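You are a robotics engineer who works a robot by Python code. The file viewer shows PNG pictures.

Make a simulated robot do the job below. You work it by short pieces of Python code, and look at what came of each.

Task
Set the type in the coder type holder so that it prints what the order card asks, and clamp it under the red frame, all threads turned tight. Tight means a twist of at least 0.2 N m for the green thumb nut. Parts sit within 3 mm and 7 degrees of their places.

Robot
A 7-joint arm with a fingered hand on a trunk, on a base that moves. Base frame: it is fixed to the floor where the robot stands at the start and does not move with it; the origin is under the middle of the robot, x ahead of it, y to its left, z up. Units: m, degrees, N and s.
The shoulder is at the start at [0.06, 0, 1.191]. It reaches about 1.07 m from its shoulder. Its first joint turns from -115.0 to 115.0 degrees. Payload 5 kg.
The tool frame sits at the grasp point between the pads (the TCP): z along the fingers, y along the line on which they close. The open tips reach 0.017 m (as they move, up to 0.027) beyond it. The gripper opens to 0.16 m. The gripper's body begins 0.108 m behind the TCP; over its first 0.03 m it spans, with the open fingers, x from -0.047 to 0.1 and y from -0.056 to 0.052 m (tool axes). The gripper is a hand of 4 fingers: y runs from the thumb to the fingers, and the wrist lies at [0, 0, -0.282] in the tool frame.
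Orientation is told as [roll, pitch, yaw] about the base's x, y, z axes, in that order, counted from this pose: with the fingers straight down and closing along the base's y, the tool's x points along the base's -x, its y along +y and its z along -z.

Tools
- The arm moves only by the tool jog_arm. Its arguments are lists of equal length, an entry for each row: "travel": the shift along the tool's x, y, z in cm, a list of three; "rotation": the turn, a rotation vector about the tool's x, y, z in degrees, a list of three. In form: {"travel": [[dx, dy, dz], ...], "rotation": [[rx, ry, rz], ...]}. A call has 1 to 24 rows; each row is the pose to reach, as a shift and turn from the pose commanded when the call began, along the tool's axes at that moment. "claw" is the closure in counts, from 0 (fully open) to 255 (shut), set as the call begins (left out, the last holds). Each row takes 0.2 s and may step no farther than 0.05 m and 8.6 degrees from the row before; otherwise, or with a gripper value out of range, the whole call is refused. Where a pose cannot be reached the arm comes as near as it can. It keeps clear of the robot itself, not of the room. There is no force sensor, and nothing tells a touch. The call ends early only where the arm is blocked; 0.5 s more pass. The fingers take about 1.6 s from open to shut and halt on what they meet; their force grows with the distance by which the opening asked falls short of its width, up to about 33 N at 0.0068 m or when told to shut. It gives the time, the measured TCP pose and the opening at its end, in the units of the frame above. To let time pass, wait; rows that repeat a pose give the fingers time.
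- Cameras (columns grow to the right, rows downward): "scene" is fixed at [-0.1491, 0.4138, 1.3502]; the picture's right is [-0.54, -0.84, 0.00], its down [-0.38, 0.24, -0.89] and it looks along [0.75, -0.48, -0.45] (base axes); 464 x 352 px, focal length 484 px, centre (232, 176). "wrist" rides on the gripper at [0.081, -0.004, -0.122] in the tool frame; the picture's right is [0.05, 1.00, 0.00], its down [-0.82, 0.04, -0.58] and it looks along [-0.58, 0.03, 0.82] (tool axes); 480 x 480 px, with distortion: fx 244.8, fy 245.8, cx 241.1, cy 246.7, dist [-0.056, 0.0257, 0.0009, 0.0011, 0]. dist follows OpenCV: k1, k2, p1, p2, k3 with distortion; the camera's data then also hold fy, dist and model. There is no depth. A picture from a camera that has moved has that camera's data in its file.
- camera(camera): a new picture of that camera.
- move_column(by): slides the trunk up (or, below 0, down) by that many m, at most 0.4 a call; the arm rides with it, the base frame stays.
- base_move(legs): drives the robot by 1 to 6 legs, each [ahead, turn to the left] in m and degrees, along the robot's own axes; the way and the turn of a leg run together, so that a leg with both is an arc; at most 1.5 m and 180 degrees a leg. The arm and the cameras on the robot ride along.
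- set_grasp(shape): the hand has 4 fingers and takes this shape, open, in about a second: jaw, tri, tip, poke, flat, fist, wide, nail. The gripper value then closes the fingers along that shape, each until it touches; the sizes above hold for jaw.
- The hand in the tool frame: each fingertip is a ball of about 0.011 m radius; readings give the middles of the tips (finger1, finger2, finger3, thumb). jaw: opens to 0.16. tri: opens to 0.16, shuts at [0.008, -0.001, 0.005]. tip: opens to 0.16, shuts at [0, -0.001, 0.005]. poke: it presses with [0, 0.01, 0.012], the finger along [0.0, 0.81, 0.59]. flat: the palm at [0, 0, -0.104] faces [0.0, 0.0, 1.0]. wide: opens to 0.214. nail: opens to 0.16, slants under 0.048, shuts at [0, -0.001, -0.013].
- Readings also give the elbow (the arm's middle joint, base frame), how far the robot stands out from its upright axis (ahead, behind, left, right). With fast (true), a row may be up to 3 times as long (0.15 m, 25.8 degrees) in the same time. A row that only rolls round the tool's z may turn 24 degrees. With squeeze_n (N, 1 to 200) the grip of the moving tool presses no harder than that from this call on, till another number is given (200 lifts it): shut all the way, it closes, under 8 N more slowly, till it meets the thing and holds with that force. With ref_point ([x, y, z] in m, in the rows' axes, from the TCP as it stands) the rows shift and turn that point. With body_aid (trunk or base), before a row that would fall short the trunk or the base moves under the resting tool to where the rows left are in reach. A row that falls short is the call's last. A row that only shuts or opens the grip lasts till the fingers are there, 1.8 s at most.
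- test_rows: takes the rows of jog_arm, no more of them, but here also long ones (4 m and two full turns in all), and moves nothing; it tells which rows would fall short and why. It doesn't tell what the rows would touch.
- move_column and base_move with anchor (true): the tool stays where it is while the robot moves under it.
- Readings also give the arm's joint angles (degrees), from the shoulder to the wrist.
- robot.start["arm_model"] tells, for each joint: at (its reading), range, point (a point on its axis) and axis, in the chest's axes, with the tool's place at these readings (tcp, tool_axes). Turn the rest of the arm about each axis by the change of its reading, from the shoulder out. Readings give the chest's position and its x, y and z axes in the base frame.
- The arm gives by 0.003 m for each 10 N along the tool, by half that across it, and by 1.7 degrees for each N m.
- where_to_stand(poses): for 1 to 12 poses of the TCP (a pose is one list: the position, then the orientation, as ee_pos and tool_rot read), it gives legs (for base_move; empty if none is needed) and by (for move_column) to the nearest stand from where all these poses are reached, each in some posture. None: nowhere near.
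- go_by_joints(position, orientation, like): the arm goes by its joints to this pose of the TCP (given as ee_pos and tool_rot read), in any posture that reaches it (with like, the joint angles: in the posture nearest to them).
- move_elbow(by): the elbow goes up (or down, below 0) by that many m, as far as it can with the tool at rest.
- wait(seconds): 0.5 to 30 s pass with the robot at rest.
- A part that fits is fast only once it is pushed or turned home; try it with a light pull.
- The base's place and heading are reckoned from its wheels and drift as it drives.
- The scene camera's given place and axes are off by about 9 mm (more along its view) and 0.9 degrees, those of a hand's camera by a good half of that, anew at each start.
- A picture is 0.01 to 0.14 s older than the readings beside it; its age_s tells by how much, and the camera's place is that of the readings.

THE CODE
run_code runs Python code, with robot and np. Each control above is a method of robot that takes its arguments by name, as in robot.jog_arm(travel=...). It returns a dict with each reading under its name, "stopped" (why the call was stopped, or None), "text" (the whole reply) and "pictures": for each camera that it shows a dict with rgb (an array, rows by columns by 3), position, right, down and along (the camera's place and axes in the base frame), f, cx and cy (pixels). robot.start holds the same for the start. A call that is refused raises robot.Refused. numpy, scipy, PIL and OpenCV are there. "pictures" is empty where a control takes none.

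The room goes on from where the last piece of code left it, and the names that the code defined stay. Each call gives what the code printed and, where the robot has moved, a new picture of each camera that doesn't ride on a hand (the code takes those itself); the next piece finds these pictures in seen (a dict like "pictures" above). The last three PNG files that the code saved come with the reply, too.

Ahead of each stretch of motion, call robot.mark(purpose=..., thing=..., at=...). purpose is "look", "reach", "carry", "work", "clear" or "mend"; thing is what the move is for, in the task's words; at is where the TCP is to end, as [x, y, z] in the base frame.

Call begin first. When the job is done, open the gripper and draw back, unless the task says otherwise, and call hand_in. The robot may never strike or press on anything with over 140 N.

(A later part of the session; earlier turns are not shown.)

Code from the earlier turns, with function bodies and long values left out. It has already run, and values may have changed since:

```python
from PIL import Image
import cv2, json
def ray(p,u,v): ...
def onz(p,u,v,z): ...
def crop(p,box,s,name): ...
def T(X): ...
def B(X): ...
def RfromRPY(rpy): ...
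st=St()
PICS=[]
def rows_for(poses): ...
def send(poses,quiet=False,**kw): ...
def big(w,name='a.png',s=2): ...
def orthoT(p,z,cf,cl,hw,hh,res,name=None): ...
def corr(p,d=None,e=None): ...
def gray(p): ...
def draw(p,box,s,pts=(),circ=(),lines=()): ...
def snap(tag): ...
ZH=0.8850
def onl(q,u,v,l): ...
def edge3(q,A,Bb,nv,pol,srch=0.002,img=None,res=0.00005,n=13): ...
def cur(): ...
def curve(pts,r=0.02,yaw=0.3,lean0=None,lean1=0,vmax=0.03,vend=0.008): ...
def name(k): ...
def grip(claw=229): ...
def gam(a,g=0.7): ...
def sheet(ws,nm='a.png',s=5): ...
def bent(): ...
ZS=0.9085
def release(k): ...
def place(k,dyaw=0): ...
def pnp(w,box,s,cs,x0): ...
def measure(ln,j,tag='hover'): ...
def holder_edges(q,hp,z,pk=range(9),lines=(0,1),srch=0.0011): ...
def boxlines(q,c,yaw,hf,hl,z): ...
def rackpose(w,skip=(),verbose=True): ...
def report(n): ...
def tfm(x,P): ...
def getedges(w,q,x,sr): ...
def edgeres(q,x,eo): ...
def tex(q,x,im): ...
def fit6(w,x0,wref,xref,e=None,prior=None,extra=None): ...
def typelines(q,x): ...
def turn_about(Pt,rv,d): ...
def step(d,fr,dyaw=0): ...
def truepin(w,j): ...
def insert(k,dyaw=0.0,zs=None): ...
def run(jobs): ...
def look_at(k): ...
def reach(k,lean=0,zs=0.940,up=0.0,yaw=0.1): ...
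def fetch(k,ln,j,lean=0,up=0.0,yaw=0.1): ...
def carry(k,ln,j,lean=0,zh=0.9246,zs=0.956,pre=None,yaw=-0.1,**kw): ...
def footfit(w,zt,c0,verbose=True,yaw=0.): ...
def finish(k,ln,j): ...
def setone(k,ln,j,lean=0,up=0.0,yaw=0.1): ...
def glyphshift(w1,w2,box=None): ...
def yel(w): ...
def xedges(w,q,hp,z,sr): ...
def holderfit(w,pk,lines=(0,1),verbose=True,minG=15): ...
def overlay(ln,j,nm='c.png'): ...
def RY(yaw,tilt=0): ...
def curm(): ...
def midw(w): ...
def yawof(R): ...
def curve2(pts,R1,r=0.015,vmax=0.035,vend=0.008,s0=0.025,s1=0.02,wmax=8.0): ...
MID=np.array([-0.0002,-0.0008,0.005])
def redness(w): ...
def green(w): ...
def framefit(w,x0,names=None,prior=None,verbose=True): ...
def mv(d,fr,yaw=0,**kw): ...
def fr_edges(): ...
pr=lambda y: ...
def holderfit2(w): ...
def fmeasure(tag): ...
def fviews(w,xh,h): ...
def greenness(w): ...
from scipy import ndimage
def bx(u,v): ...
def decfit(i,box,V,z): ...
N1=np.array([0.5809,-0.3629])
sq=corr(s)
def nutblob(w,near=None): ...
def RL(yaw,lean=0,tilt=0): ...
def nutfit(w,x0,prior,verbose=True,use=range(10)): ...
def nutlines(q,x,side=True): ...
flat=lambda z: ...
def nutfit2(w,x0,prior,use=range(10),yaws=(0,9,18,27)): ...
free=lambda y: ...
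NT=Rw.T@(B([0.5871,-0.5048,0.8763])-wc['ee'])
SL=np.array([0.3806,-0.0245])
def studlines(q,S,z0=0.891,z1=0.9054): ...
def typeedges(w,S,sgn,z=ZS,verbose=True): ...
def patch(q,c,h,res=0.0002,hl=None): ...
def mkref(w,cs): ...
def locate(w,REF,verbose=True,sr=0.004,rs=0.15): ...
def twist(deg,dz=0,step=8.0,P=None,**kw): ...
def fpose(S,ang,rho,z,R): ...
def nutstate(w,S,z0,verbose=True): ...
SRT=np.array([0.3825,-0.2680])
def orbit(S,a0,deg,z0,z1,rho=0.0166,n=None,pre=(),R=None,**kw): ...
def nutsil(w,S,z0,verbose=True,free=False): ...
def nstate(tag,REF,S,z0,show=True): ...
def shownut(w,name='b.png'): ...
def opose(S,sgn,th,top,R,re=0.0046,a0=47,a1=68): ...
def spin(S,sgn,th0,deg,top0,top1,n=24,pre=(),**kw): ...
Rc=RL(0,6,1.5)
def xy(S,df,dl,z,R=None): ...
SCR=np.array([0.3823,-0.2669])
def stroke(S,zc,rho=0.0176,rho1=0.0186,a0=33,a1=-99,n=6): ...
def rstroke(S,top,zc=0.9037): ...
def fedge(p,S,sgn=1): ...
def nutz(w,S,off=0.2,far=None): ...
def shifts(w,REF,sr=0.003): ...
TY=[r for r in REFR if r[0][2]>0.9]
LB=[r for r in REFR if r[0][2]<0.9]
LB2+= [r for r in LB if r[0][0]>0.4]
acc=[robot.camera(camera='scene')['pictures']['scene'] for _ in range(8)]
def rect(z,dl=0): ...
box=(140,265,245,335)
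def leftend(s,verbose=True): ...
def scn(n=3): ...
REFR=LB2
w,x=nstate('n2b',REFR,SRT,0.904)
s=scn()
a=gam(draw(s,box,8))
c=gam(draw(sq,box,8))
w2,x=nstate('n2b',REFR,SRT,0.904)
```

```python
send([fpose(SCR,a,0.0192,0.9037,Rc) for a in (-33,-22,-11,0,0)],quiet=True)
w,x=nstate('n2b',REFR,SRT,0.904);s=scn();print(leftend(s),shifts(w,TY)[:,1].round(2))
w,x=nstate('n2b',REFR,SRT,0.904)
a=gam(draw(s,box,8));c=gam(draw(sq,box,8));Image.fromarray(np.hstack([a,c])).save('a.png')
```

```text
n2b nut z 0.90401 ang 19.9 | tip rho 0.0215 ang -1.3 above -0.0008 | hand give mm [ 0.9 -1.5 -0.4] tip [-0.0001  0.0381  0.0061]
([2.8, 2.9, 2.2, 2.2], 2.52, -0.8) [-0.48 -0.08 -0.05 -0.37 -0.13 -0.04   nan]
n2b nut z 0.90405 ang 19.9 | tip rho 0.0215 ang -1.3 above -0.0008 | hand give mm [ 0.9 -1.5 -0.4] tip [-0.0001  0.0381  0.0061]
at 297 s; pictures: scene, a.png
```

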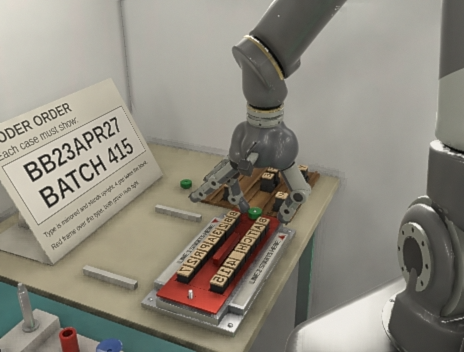

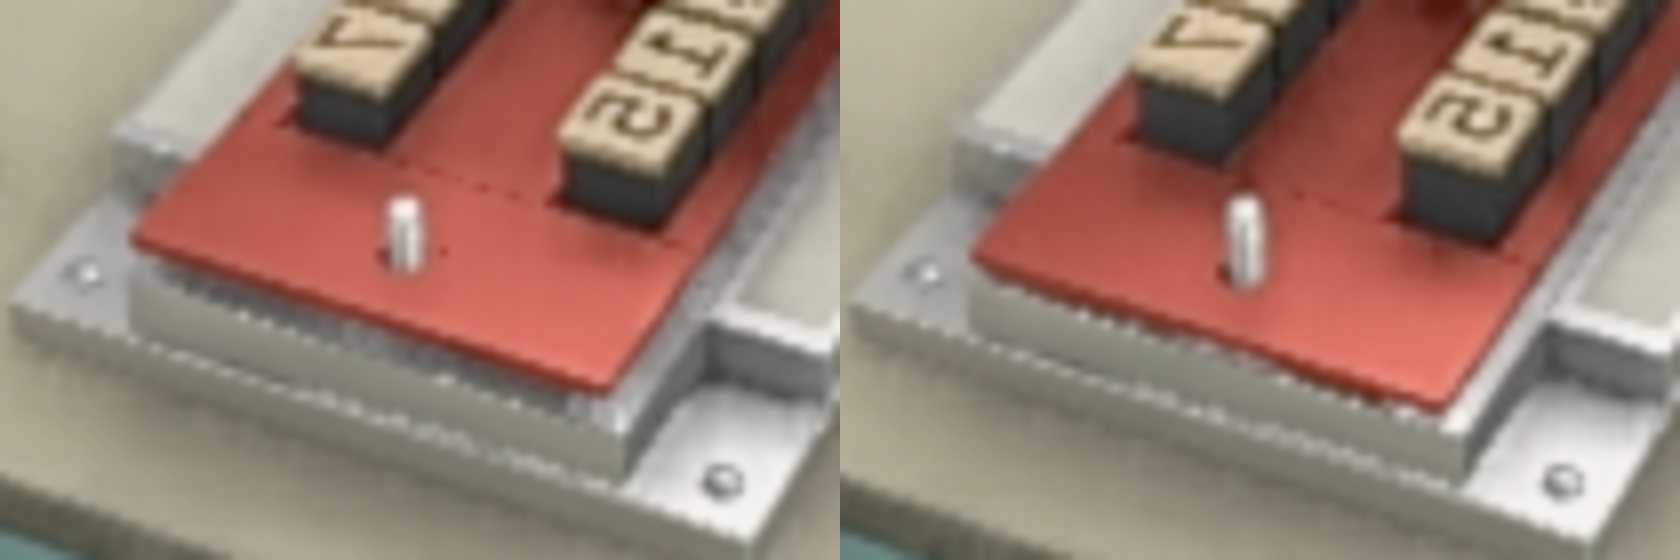

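```python
HANDP=np.array([[0.03,0.124,-0.014],[-0.03,0.124,-0.014],[0.03,0.094,0.004],[0.03,0.115,-0.06],[0.03,0.09,-0.10],[0.10,-0.03,-0.11],[0.10,0.03,-0.11],[0.11,0.03,-0.14],[0.11,-0.03,-0.14],[0,0.04,0.006],[0,-0.04,0.004],[0,-0.09,-0.05],[0.05,0.05,-0.17]])
def cardclear(p,R):
    X=T(p+HANDP@R.T);d=((0.65+(X[:,2]-0.865)*np.tan(np.radians(30)))-X[:,0])*np.cos(np.radians(30))
    dl=np.maximum(0,np.maximum(-0.386-X[:,1],X[:,1]+0.03));return np.hypot(np.maximum(d,0),dl).min()-0.011
R1=RL(-51,6,1.5)
c=curm();tg=np.r_[N1,0.9085]-T(R1@(NT-MID))*[1,1,0]
P=curve2([c,c+[0.004,0,0.018],np.r_[c[:2]+[0.012,-0.003],0.95],np.r_[tg[:2],0.95],tg],R1,r=0.025,vmax=0.03,vend=0.008,s0=0.035,s1=0.06)
for p,R in P: print(T(p+R@MID).round(3),round(yawof(R)) if callable(globals().get('yawof')) else '',round(cardclear(p,R),3))
print('at grasp',cardclear(P[-1][0]-[0,0,0.032],R1))
tr,ro=rows_for(P);print(robot.test_rows(travel=tr,rotation=ro)['text'])
q=corr(s)
for nm,uv,z in (('bolt top',(22,287),0.93),('bolt base',(30,328),0.87),('red',(68,332),0.89),('blue',(110,346),0.88)): print(nm,T(onz(q,*uv,z)).round(3))
print(T(onz(q,186.2,181.6,0.8765)))
```

```text
[ 0.366 -0.267  0.914] 0 0.161
[ 0.37  -0.268  0.929] 0 0.165
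[ 0.384 -0.274  0.948] -3 0.161
[ 0.411 -0.286  0.95 ] -9 0.137
[ 0.437 -0.298  0.95 ] -17 0.114
[ 0.46  -0.309  0.95 ] -25 0.096
[ 0.484 -0.319  0.95 ] -33 0.079
[ 0.508 -0.331  0.95 ] -40 0.064
[ 0.536 -0.343  0.95 ] -47 0.053
[ 0.563 -0.356  0.95 ] -51 0.041
[ 0.581 -0.364  0.934] -51 0.029
[ 0.581 -0.364  0.919] -51 0.025
[ 0.581 -0.364  0.908] -51 0.023
at grasp 0.016391814045717188
every row is in reach
fingertips at the last pose, as now bent (base frame): [[0.812, 0.007, 0.926], [0.722, 0.003, 0.908], [0.795, -0.05, 0.934], [0.649, 0.026, 0.908]]
bolt top [0.576 0.088 0.93 ]
bolt base [0.566 0.099 0.87 ]
red [0.496 0.098 0.89 ]
blue [0.438 0.087 0.88 ]
[ 0.5805 -0.3633  0.8765]
at 297 s; pictures: scene
```

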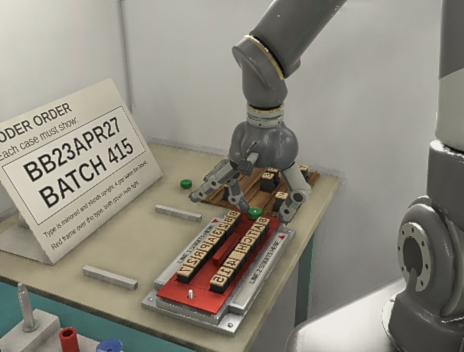

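```python
robot.mark(purpose='reach',thing='green thumb nut',at=(P[-1][0]-[0,0,0.032]).tolist())
r=send(P,squeeze_n=6)
print(r['fingertips'])
w=snap('n1hov');print(nutblob(w))
x=nutsil(w,N1,0.8765,free=True)
xn=nutfit2(w,[N1[0],N1[1],0.8765,0,0,0],flat(0.8765))
print('nut axis in hand',T(w['ee']+RfromRPY(w['rpy'])@NT))
big(w,'a.png',2)
```

```text
t 299.9 T [ 0.5824 -0.3634  0.9137] cmd [ 0.582  -0.3639  0.9135] rot [1.4, -6.0, -107.8] w 0.0536 stop None
[[0.0292, 0.1227, -0.0135], [-0.0002, 0.0366, 0.0057], [-0.0297, 0.1246, -0.0155], [-0.0001, -0.0396, 0.004]]
[(np.float64(240.5), np.float64(201.7), 1104, array([ 0.5818, -0.3619,  0.873 ])), (np.float64(11.3), np.float64(342.4), 518, array([ 0.2351, -0.2776,  0.873 ]))]
n1hov 34 nut [ 0.5776 -0.3618  0.88  ] ang 7.6 off 6.75 costs [(51, 8), (60, 30), (78, 33), (78, 33)]
nut [ 0.5812 -0.3625  0.8763  0.0076 -0.0053 -0.0106] 258
nut axis in hand [ 0.5813 -0.3624  0.9086]
at 300 s; pictures: scene, a.png
```

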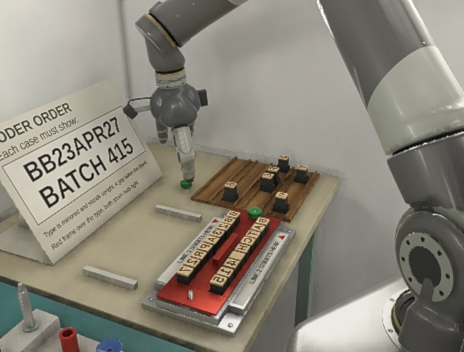

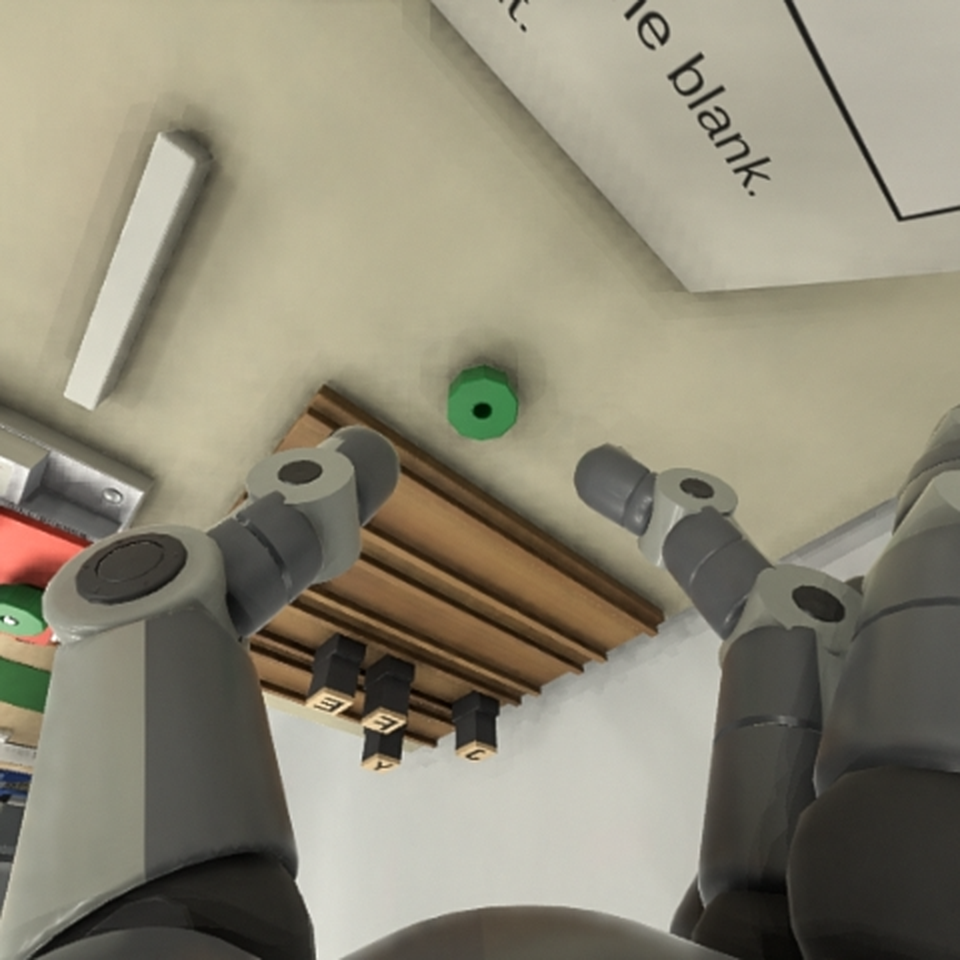

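```python
s=scn();q=corr(s);crop(s,(100,60,230,200),7,'a.png')
def onplane(q,uv,p0,n):
    o,d=ray(q,*uv);return o+d*((p0-o)@n)/(d@n)
for uv in ((124,110),(128,115),(133,117),(130,100)):
    for y in (-0.015,0,0.015):
        X=onplane(q,uv,st.p+st.R@[0,y,0],st.R[:,1]);Xt=T(X);print(uv,y,(st.R.T@(X-st.p)).round(3),Xt.round(3),'gap',round(((0.65+(Xt[2]-0.032-0.865)*np.tan(np.radians(30)))-Xt[0])*0.866,3))
qw=corr(PICS[-1]);print('card corner',T(onz(qw,346,146,0.865)),T(onz(qw,217,2,0.865)))
print(T(onl(q,108,79,-0.39)) if callable(globals().get('onl')) else '')
```

```text
(124, 110) -0.015 [ 0.098 -0.015 -0.152] [ 0.659 -0.278  1.054] gap 0.071
(124, 110) 0 [ 0.099  0.    -0.147] [ 0.668 -0.29   1.049] gap 0.06
(124, 110) 0.015 [ 0.099  0.015 -0.141] [ 0.677 -0.302  1.044] gap 0.05
(128, 115) -0.015 [ 0.093 -0.015 -0.141] [ 0.654 -0.282  1.043] gap 0.07
(128, 115) 0 [ 0.093 -0.    -0.135] [ 0.663 -0.294  1.038] gap 0.059
(128, 115) 0.015 [ 0.094  0.015 -0.13 ] [ 0.672 -0.306  1.033] gap 0.049
(133, 117) -0.015 [ 0.085 -0.015 -0.135] [ 0.647 -0.288  1.038] gap 0.073
(133, 117) 0 [ 0.085 -0.    -0.129] [ 0.656 -0.3    1.033] gap 0.063
(133, 117) 0.015 [ 0.085  0.015 -0.124] [ 0.665 -0.312  1.028] gap 0.052
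(130, 100) -0.015 [ 0.083 -0.015 -0.17 ] [ 0.648 -0.286  1.073] gap 0.09
(130, 100) 0 [ 0.084 -0.    -0.165] [ 0.657 -0.298  1.068] gap 0.079
(130, 100) 0.015 [ 0.084  0.015 -0.159] [ 0.666 -0.31   1.064] gap 0.069
card corner [ 0.6556 -0.3887  0.865 ] [ 0.6519 -0.2838  0.865 ]
[ 0.4377 -0.7541  1.0731]
at 300 s; pictures: a.png
```

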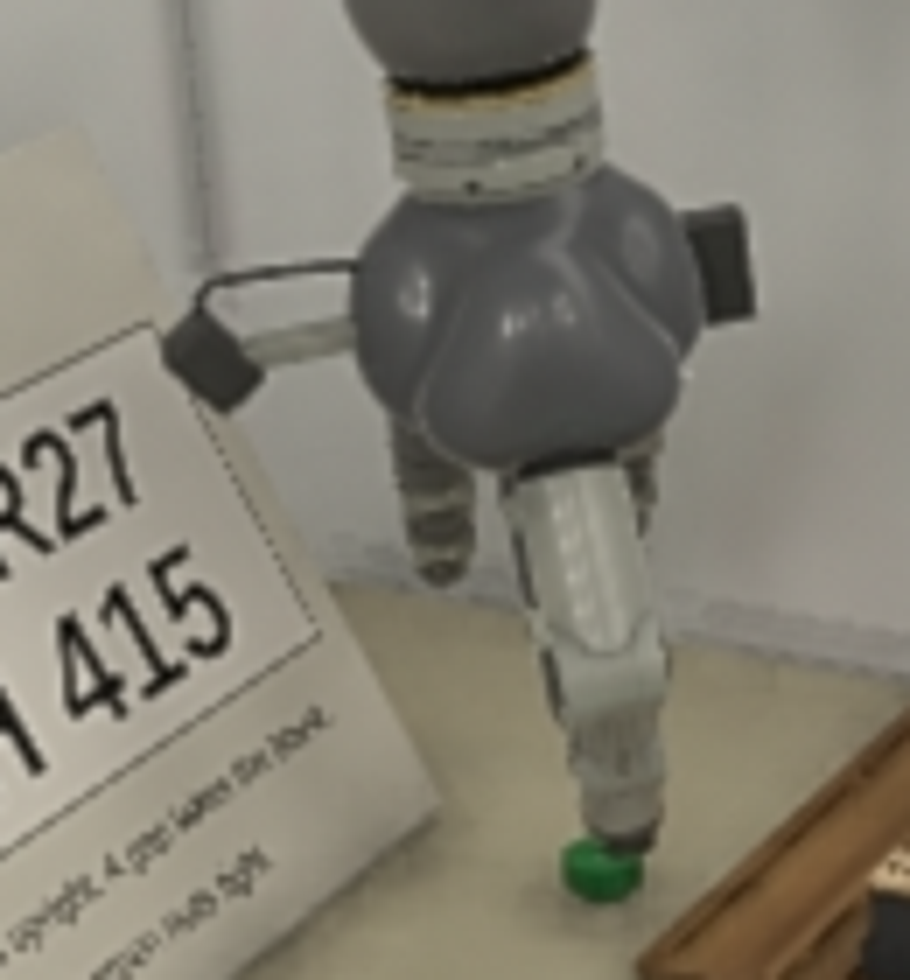

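```python
c=curm()
r=mv([0,0,0.8765-c[2]],[0.15,0.4,0.62,0.8,0.93,1],claw=200)
print(r['fingertips'])
w=snap('n1at')
xn=nutfit2(w,[N1[0],N1[1],0.8765,0,0,0],flat(0.8765))
h=T(w['ee']+RfromRPY(w['rpy'])@NT);u1=np.array([np.cos(np.radians(-51)),np.sin(np.radians(-51))]);v1=np.array([-u1[1],u1[0]]);d=xn[:3]-h
print('nut - grip: along %.1f across %.1f z %.1f'%(d[:2]@u1*1000,d[:2]@v1*1000,d[2]*1000))
Image.fromarray(gam(draw(w,(160,160,340,300),5,lines=nutlines(corr(w),xn,False)))).save('a.png')
```

```text
t 301.5 T [ 0.5828 -0.3641  0.8805] cmd [ 0.582  -0.3639  0.8815] rot [1.4, -6.0, -107.8] w 0.0346 stop None
[[0.0299, 0.1246, -0.0148], [0.0002, 0.028, 0.0071], [-0.0302, 0.1206, -0.0115], [-0.0003, -0.0297, 0.0043]]
nut [ 0.5807 -0.3623  0.8748  0.0084 -0.0103  0.1123] 220
nut - grip: along -1.3 across -0.3 z -0.6
at 301 s; pictures: scene, a.png
```

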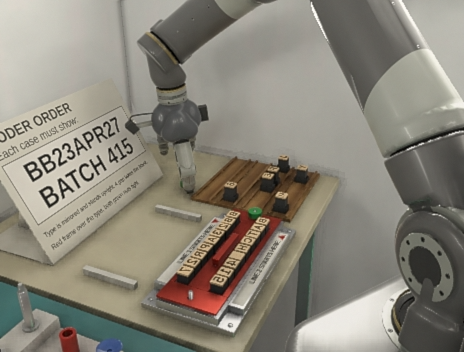

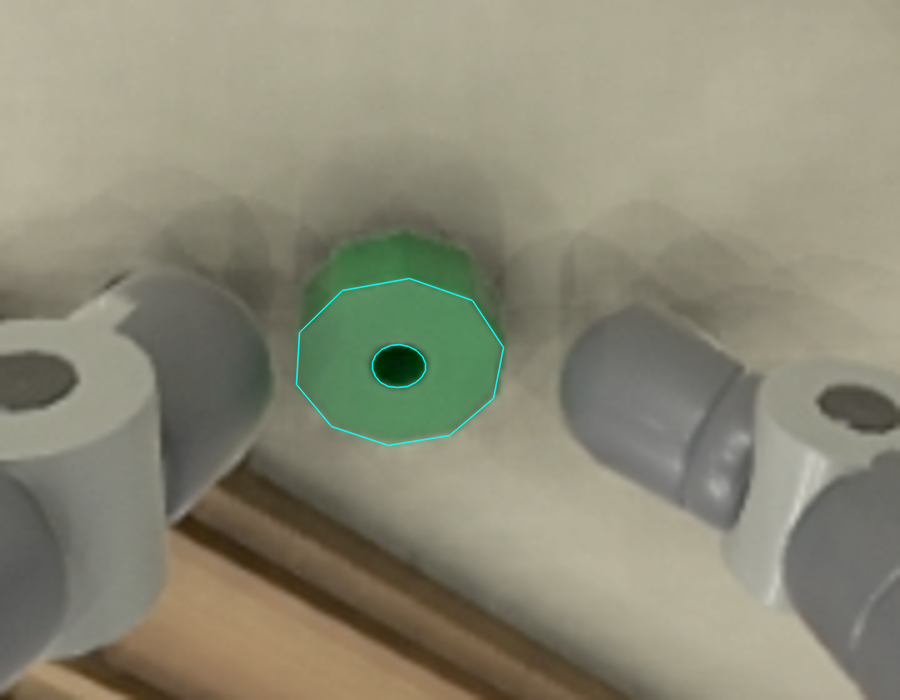

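```python
r=send([(st.p,st.R)]*2,claw=255,squeeze_n=6)
w=snap('n1close');b0=nutblob(w)[0];print(r['gripper_width'],b0)
if 0.018<r['gripper_width']<0.0235:
    robot.mark(purpose='carry',thing='green thumb nut',at=B([SL[0],SL[1],0.913]).tolist())
    r=mv([0,0,0.012],[0.2,0.55,1])
    w=snap('n1lift');print(r['gripper_width'],nutblob(w)[0],r['fingertips'])
ims=[gam(draw(p,(190,190,290,270),6)) for p in (PICS[124],PICS[-2],PICS[-1])]
Image.fromarray(np.hstack(ims)).save('a.png')
R1=RL(24,6,1.5);off=T(R1@(NT-MID));tgt=np.r_[SL,0.9245]-off*[1,1,0];c=curm()
P=curve2([c,np.r_[c[:2],0.955],[0.47,-0.25,0.955],np.r_[tgt[:2],0.955],tgt],R1,r=0.03,vmax=0.032,vend=0.006,s0=0.12,s1=0.04)
for p,R in P: print(T(p+R@MID).round(3),round(yawof(R)),round(cardclear(p,R),3))
tr,ro=rows_for(P);print(robot.test_rows(travel=tr,rotation=ro)['text'])
```

```text
t 302.8 T [ 0.583  -0.3644  0.8809] cmd [ 0.582  -0.3639  0.8815] rot [1.4, -6.0, -107.7] w 0.02 stop None
0.02 (np.float64(240.2), np.float64(227.2), 1277, array([ 0.5832, -0.3613,  0.873 ]))
t 303.9 T [ 0.5823 -0.3647  0.8928] cmd [ 0.582  -0.3639  0.8935] rot [1.4, -6.0, -107.7] w 0.0199 stop None
0.0199 (np.float64(240.8), np.float64(226.6), 1288, array([ 0.5767, -0.3676,  0.873 ])) [[0.03, 0.0988, 0.0032], [0.0002, 0.018, 0.006], [-0.0302, 0.1009, 0.0019], [0.0, -0.0253, 0.0037]]
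[ 0.581 -0.364  0.896] -51 0.022
[ 0.581 -0.364  0.908] -51 0.023
[ 0.581 -0.364  0.927] -51 0.027
[ 0.572 -0.354  0.951] -51 0.034
[ 0.55  -0.332  0.955] -51 0.046
[ 0.528 -0.309  0.955] -49 0.059
[ 0.505 -0.286  0.955] -44 0.072
[ 0.483 -0.263  0.955] -37 0.085
[ 0.466 -0.238  0.955] -29 0.095
[ 0.455 -0.213  0.955] -21 0.102
[ 0.446 -0.188  0.955] -13 0.109
[ 0.436 -0.164  0.955] -6 0.119
[ 0.426 -0.139  0.955] 2 0.131
[ 0.415 -0.11   0.955] 10 0.14
[ 0.403 -0.08   0.955] 17 0.15
[ 0.392 -0.051  0.955] 23 0.162
[ 0.383 -0.029  0.949] 24 0.169
[ 0.382 -0.025  0.936] 24 0.164
[ 0.382 -0.025  0.927] 24 0.16
[ 0.382 -0.025  0.924] 24 0.159
every row is in reach
fingertips at the last pose, as now bent (base frame): [[0.36, 0.288, 0.925], [0.342, 0.204, 0.923], [0.412, 0.258, 0.933], [0.319, 0.168, 0.924]]
at 304 s; pictures: scene, a.png
```

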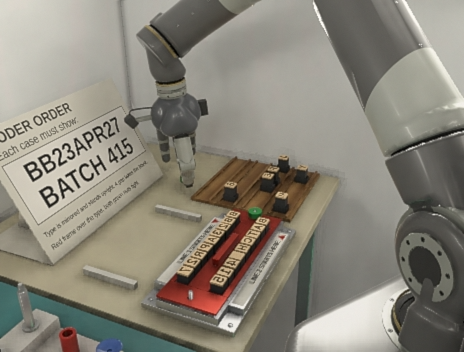

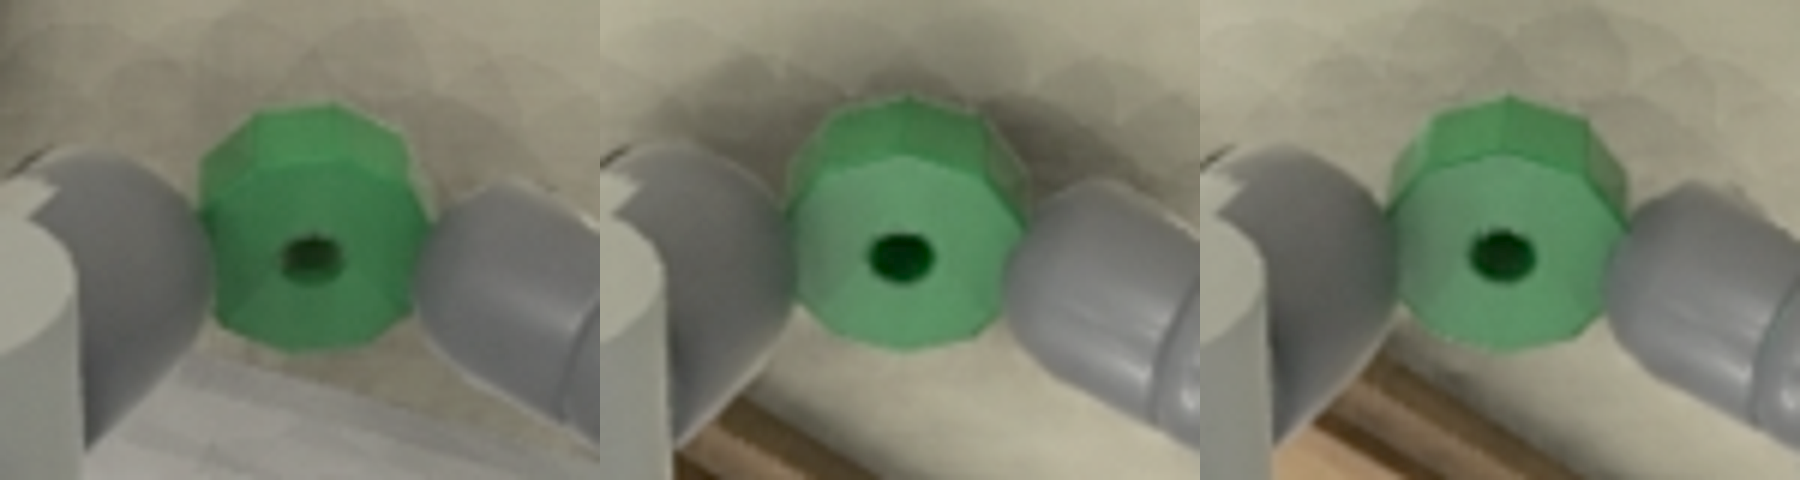

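```python
NT2=NT.copy();NT=NT+[0.0002,-0.001,0]
off=T(R1@(NT-MID));tgt=np.r_[SL,0.9245]-off*[1,1,0]
P=curve2([c,np.r_[c[:2],0.955],[0.47,-0.25,0.955],np.r_[tgt[:2],0.955],tgt],R1,r=0.03,vmax=0.032,vend=0.006,s0=0.12,s1=0.04)
r=send(P);print(r['gripper_width'],r['joint angles'])
w=snap('n1hover');print(nutblob(w))
print('nut',T(w['ee']+RfromRPY(w['rpy'])@NT),'cmd',T(st.p+st.R@NT))
big(w,'a.png',2)
Image.fromarray(gam(draw(w,(170,130,330,290),6,lines=studlines(corr(w),SL,0.8943)))).save('b.png')
```

```text
t 308.2 T [ 0.3838 -0.0249  0.9273] cmd [ 0.3829 -0.0235  0.9295] rot [1.4, -5.8, -33.1] w 0.0189 stop None
0.0189 [2.2, -6.8, 39.5, 138.6, -14.2, 50.4, -32.3]
[(np.float64(241.6), np.float64(226.6), 1295, array([ 0.3976, -0.0532,  0.873 ])), (np.float64(155.0), np.float64(357.4), 238, array([ 0.3896, -0.3266,  0.873 ]))]
nut [ 0.3816 -0.0259  0.9222] cmd [ 0.3806 -0.0245  0.9243]
at 308 s; pictures: scene, a.png, b.png
```

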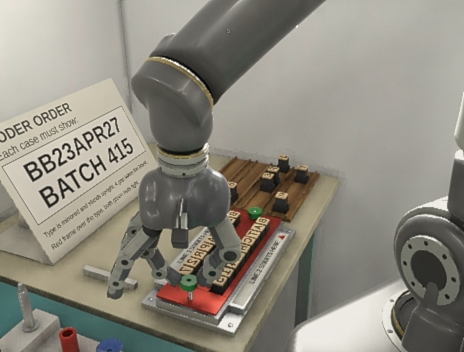

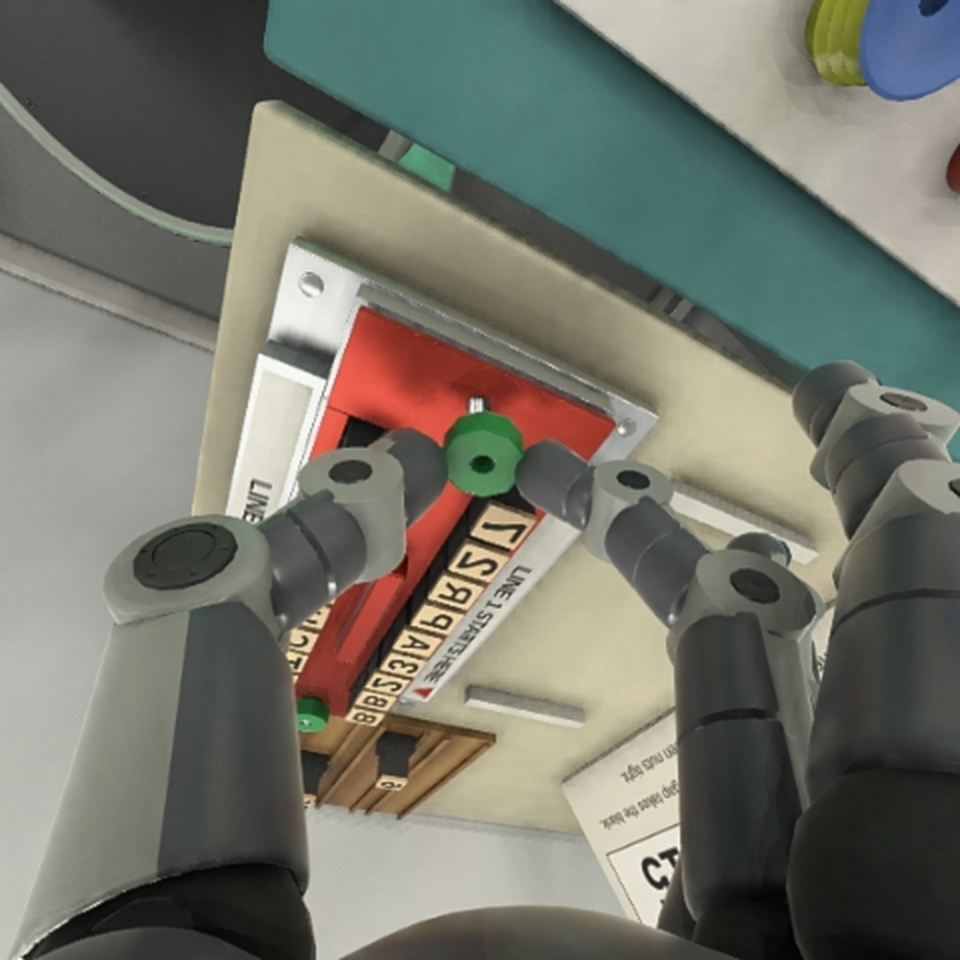

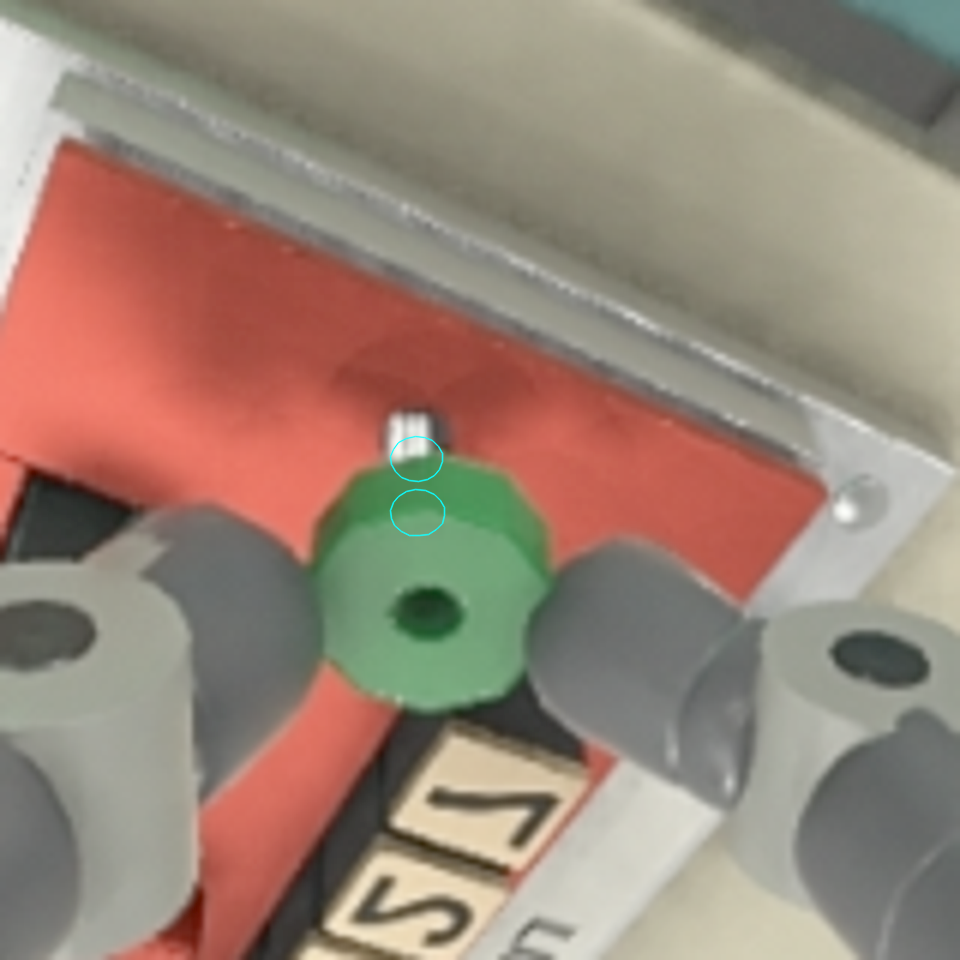

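```python
w=snap('n1hover2');print(nutblob(w))
A=PICS[128];Bp=PICS[125];Cp=PICS[146]
for p in (A,Bp,Cp): locate(p,TY+LB,False)
def o2(p,z,cf,cl,flip=False):
    im=orthoT(corr(p),z,cf,cl,0.02,0.02,0.000125);cv2.drawMarker(im,(160,160),(0,255,255),cv2.MARKER_CROSS,20,1);return im[::-1,::-1] if flip else im
zb=0.8725
top=[o2(p,zb,SRT[0]+s*0.061,SRT[1]+0.004) for p in (A,Cp) for s in (-1,1)]+[o2(Bp,zb,SRT[0]-0.061,SRT[1]+0.004)]
bot=[o2(w,zb,SL[0]-s*0.061,SL[1]-0.004,True) for s in (-1,1)]+[o2(w,ZH,SL[0]-0.061,SL[1]-0.02,True),o2(A,ZH,SRT[0]+0.061,SRT[1]+0.02),o2(Bp,ZH,SRT[0]-0.061,SRT[1]+0.02)]
Image.fromarray(np.vstack([np.hstack(top),np.hstack(bot)])).save('a.png')
im=orthoT(corr(w),ZH,SL[0],SL[1]-0.02,0.06,0.085,0.000125);cv2.drawMarker(im,(320,680),(0,255,255),cv2.MARKER_CROSS,20,1);Image.fromarray(im).save('b.png')
```

```text
[(np.float64(241.6), np.float64(226.6), 1307, array([ 0.3976, -0.0532,  0.873 ])), (np.float64(155.0), np.float64(357.5), 238, array([ 0.3896, -0.3267,  0.873 ]))]
at 308 s; pictures: a.png, b.png
```

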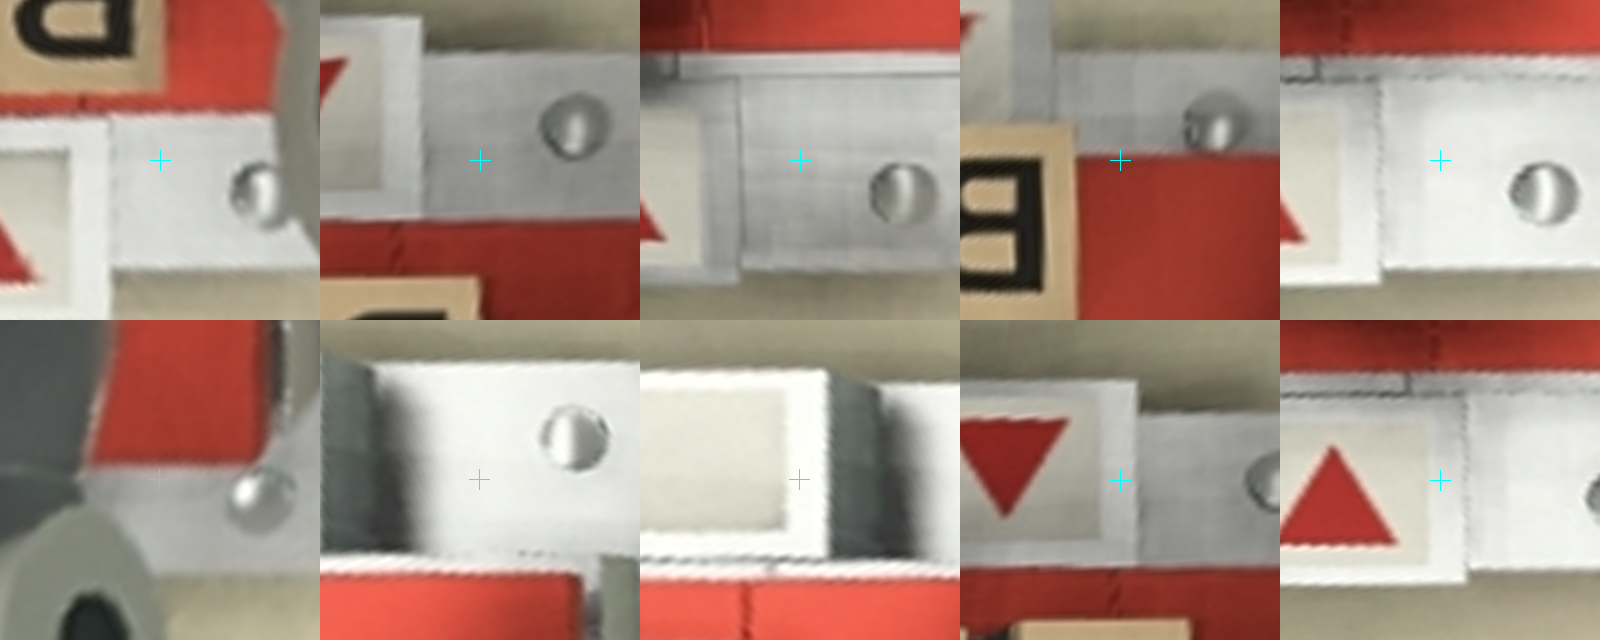

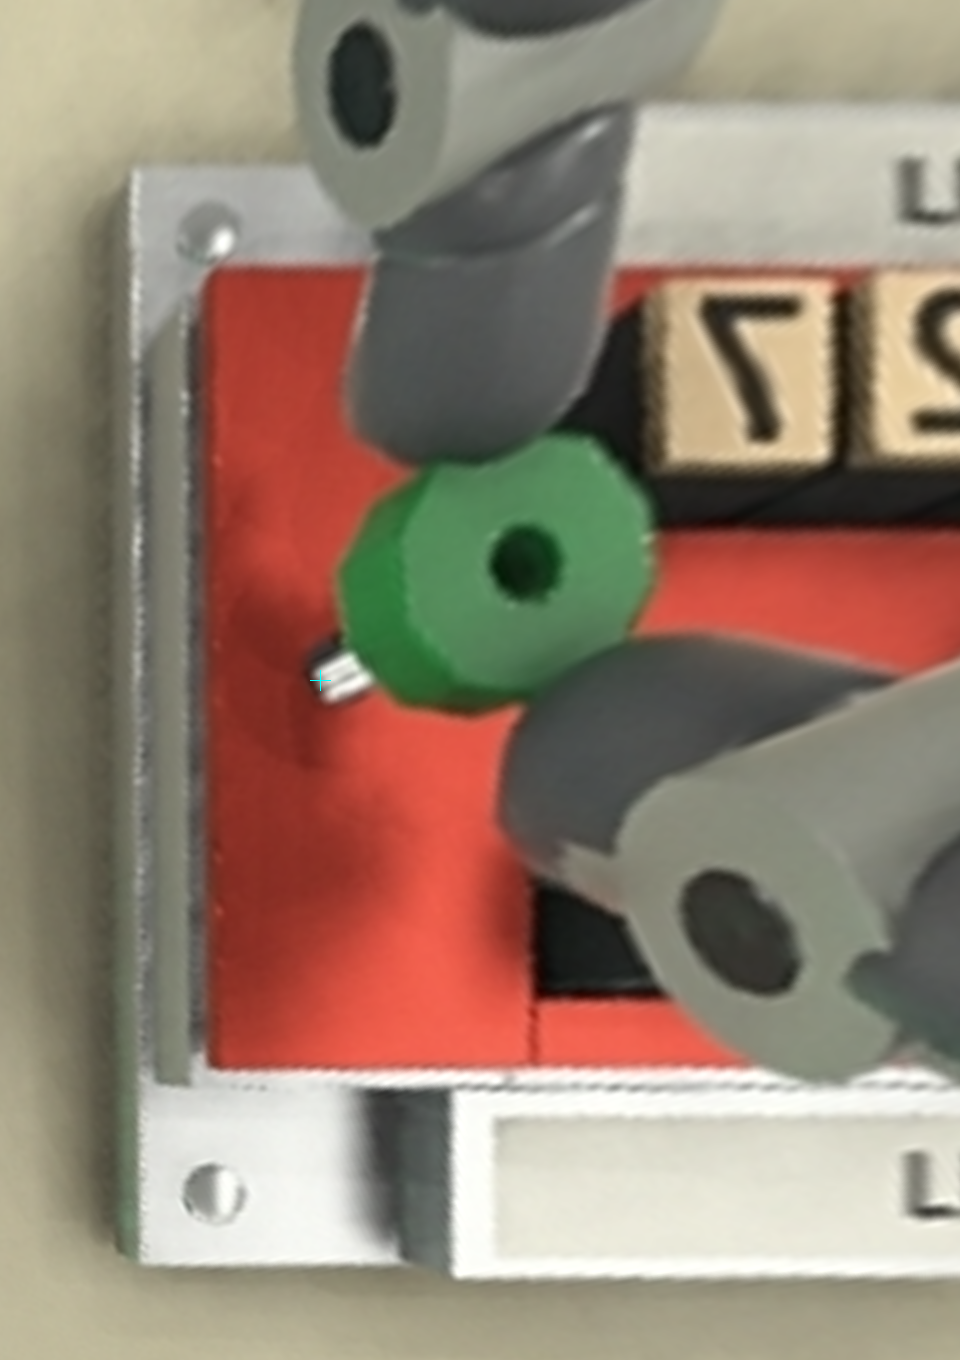

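```python
w['e']=np.r_[0,0,0.001,0,0,0];wl=w
SLT=np.array([0.3796,-0.0242])
cs=[([SL[0]-0.0658,SL[1]+0.0080,0.8733],0.008),([SL[0]+0.0630,SL[1]+0.0085,0.8733],0.0045),([SL[0]-0.066,SL[1]-0.019,ZH],0.009),([SL[0]-0.0635,SL[1]-0.078,ZH],0.008),([SL[0]-0.068,SL[1]+0.013,0.8733],0.0075)]
cs+=[([SL[0]+0.0278,SL[1]-0.0345-0.0219*k,ZS],0.008) for k in range(0,6)]+[([SL[0]+0.0625,SL[1]-0.08-0.02*k,ZH],0.008) for k in range(4)]
REFL=mkref(wl,cs);print(len(REFL))
Image.fromarray(np.hstack([cv2.resize(r[2],(100,100)) for r in REFL]).clip(0,255).astype(np.uint8)).save('a.png')
def hole(w,c=(240.5,232)):
    g=green(w);x0,y0=int(c[0])-8,int(c[1])-8;a=g[y0:y0+17,x0:x0+17];m=np.clip(np.median(a[[0,-1]])*0.8-a,0,None);m=np.minimum(m,m.max()*0.6)
    v,u_=ndimage.center_of_mass(m);return np.array([x0+u_,y0+v])
def inhand(w,z=0.0051):
    q=corr(w,e=np.zeros(6));o,d=ray(q,*hole(w));R=RfromRPY(w['rpy']);o=R.T@(o-w['ee']);d=R.T@d;return o+d*(z-o[2])/d[2]
print(inhand(PICS[124]),inhand(PICS[125]),NT2,inhand(wl))
NT=NT2+inhand(wl)-inhand(PICS[125]);print(NT)
locate(wl,REFL);n0=T(wl['eeT']+wl['RT']@NT);d=SLT-n0[:2];print(n0,d)
mv([0.8*d[0],0.8*d[1],-0.0015],[0.5,1])
w=snap('n1h3');locate(w,REFL);n1=T(w['eeT']+w['RT']@NT);print(n1,SLT-n1[:2],inhand(w))
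Image.fromarray(gam(draw(w,(170,130,330,290),6,lines=studlines(corr(w),SLT,0.8935)+studlines(corr(w),n1[:2],0.8935)[:1]))).save('b.png')
```

```text
15
[ 0.0006 -0.0017  0.0051] [ 0.0004 -0.0015  0.0051] [ 0.0003 -0.0016  0.0051] [ 0.0013 -0.002   0.0051]
[ 0.0012 -0.0021  0.0051]
n1hover2 15 rms px 0.00 true MID [ 0.3835 -0.0258  0.9233] cmd [ 0.3825 -0.0244  0.9245] drot [-0. -0.  0.]
[ 0.3818 -0.0251  0.9231] [-0.0022  0.0009]
t 308.7 T [ 0.3812 -0.0227  0.9277] cmd [ 0.3811 -0.0228  0.928 ] rot [1.4, -5.8, -33.1] w 0.0189 stop None
n1h3 15 rms px 0.05 true MID [ 0.3806 -0.0245  0.9233] cmd [ 0.3808 -0.0237  0.923 ] drot [-0.02 -0.04 -0.03]
[ 0.3789 -0.0237  0.9231] [ 0.0007 -0.0005] [ 0.0013 -0.002   0.0051]
at 309 s; pictures: scene, a.png, b.png
```

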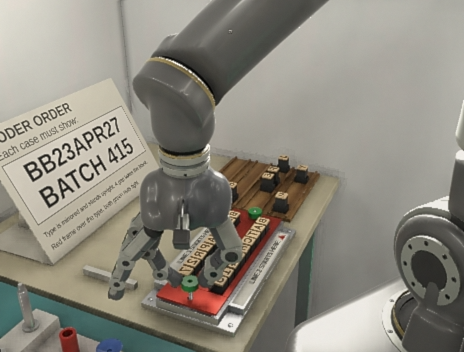

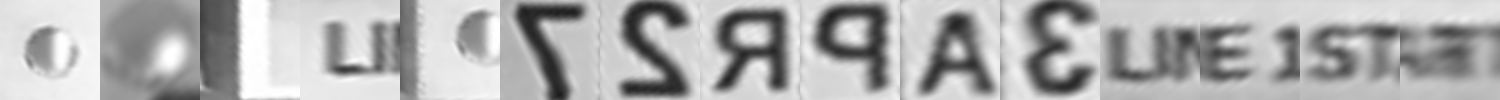

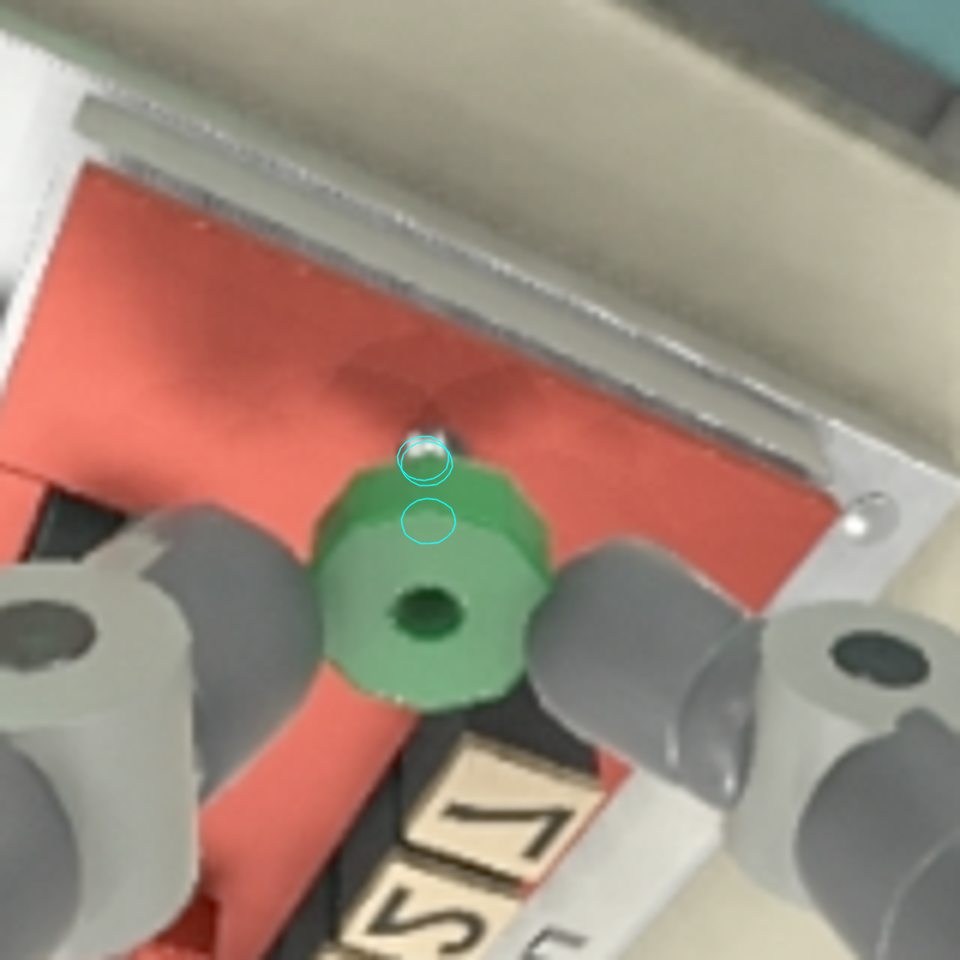

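```python
c=curm();mv([0.0004,-0.0002,0.9115-c[2]],[0.25,0.48,0.68,0.85,1])
w=snap('n1on');locate(w,REFL);n1=T(w['eeT']+w['RT']@NT);print(n1,SLT-n1[:2],inhand(w),st.last['gripper_width'])
Image.fromarray(gam(draw(w,(170,150,330,310),6))).save('b.png')
```

```text
t 310.0 T [ 0.3812 -0.0233  0.915 ] cmd [ 0.3815 -0.023   0.9165] rot [1.5, -5.8, -33.1] w 0.0193 stop None
n1on 14 rms px 0.06 true MID [ 0.3806 -0.0248  0.911 ] cmd [ 0.3812 -0.0239  0.9115] drot [-0.06  0.03 -0.01]
[ 0.3789 -0.0241  0.9108] [ 0.0007 -0.0001] [ 0.0013 -0.0018  0.0051] 0.0193
at 310 s; pictures: scene, b.png
```

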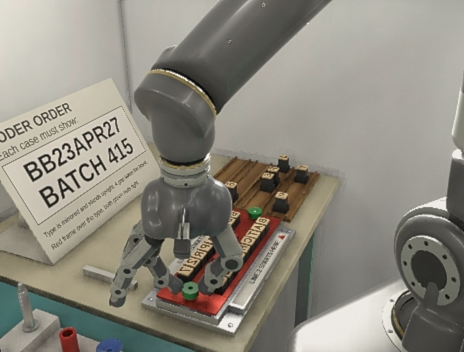

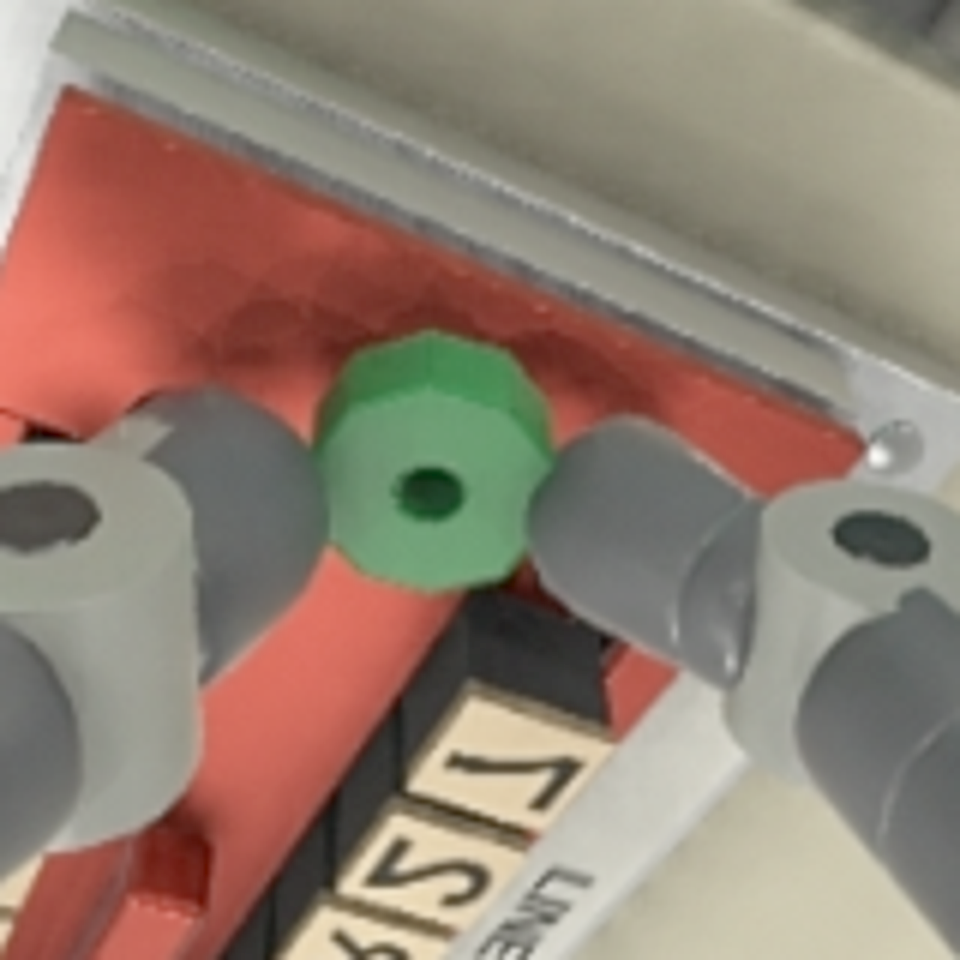

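```python
c=curm();mv([0.0002,0,0.9062-c[2]],[0.4,0.75,1])
w=snap('n1on2');locate(w,REFL);n1=T(w['eeT']+w['RT']@NT);print(n1,SLT-n1[:2],inhand(w))
im1=gam(draw(w,(180,170,310,290),6))
if n1[2]<0.9092:
    robot.mark(purpose='work',thing='green thumb nut',at=st.p.tolist())
    twist(-46,0,step=7.7,squeeze_n=10)
    w=snap('n1t1');locate(w,REFL);n1=T(w['eeT']+w['RT']@NT);print(n1,SLT-n1[:2],inhand(w),st.last['joint angles'])
Image.fromarray(np.hstack([im1,gam(draw(w,(180,170,310,290),6))])).save('b.png');big(w,'a.png',2)
```

```text
t 311.0 T [ 0.3817 -0.0226  0.9115] cmd [ 0.3817 -0.023   0.9112] rot [1.5, -5.9, -33.0] w 0.0198 stop None
n1on2 14 rms px 0.04 true MID [ 0.3805 -0.0248  0.9081] cmd [ 0.3814 -0.0239  0.9062] drot [-0.05  0.02 -0.12]
[ 0.3788 -0.0241  0.9078] [ 0.0008 -0.0001] [-0.0004 -0.0015  0.0051]
t 312.6 T [ 0.3801 -0.0252  0.913 ] cmd [ 0.3812 -0.0245  0.9112] rot [1.7, -5.8, -78.8] w 0.0202 stop None
n1t1 6 rms px 0.09 true MID [ 0.3798 -0.0255  0.9085] cmd [ 0.3803 -0.0249  0.9062] drot [-0.03  0.13  0.17]
[ 0.3791 -0.0237  0.9082] [ 0.0005 -0.0005] [-0.0002 -0.0016  0.0051] [3.6, -1.0, 43.3, 136.8, -21.5, 53.1, 19.5]
at 313 s; pictures: scene, b.png, a.png
```

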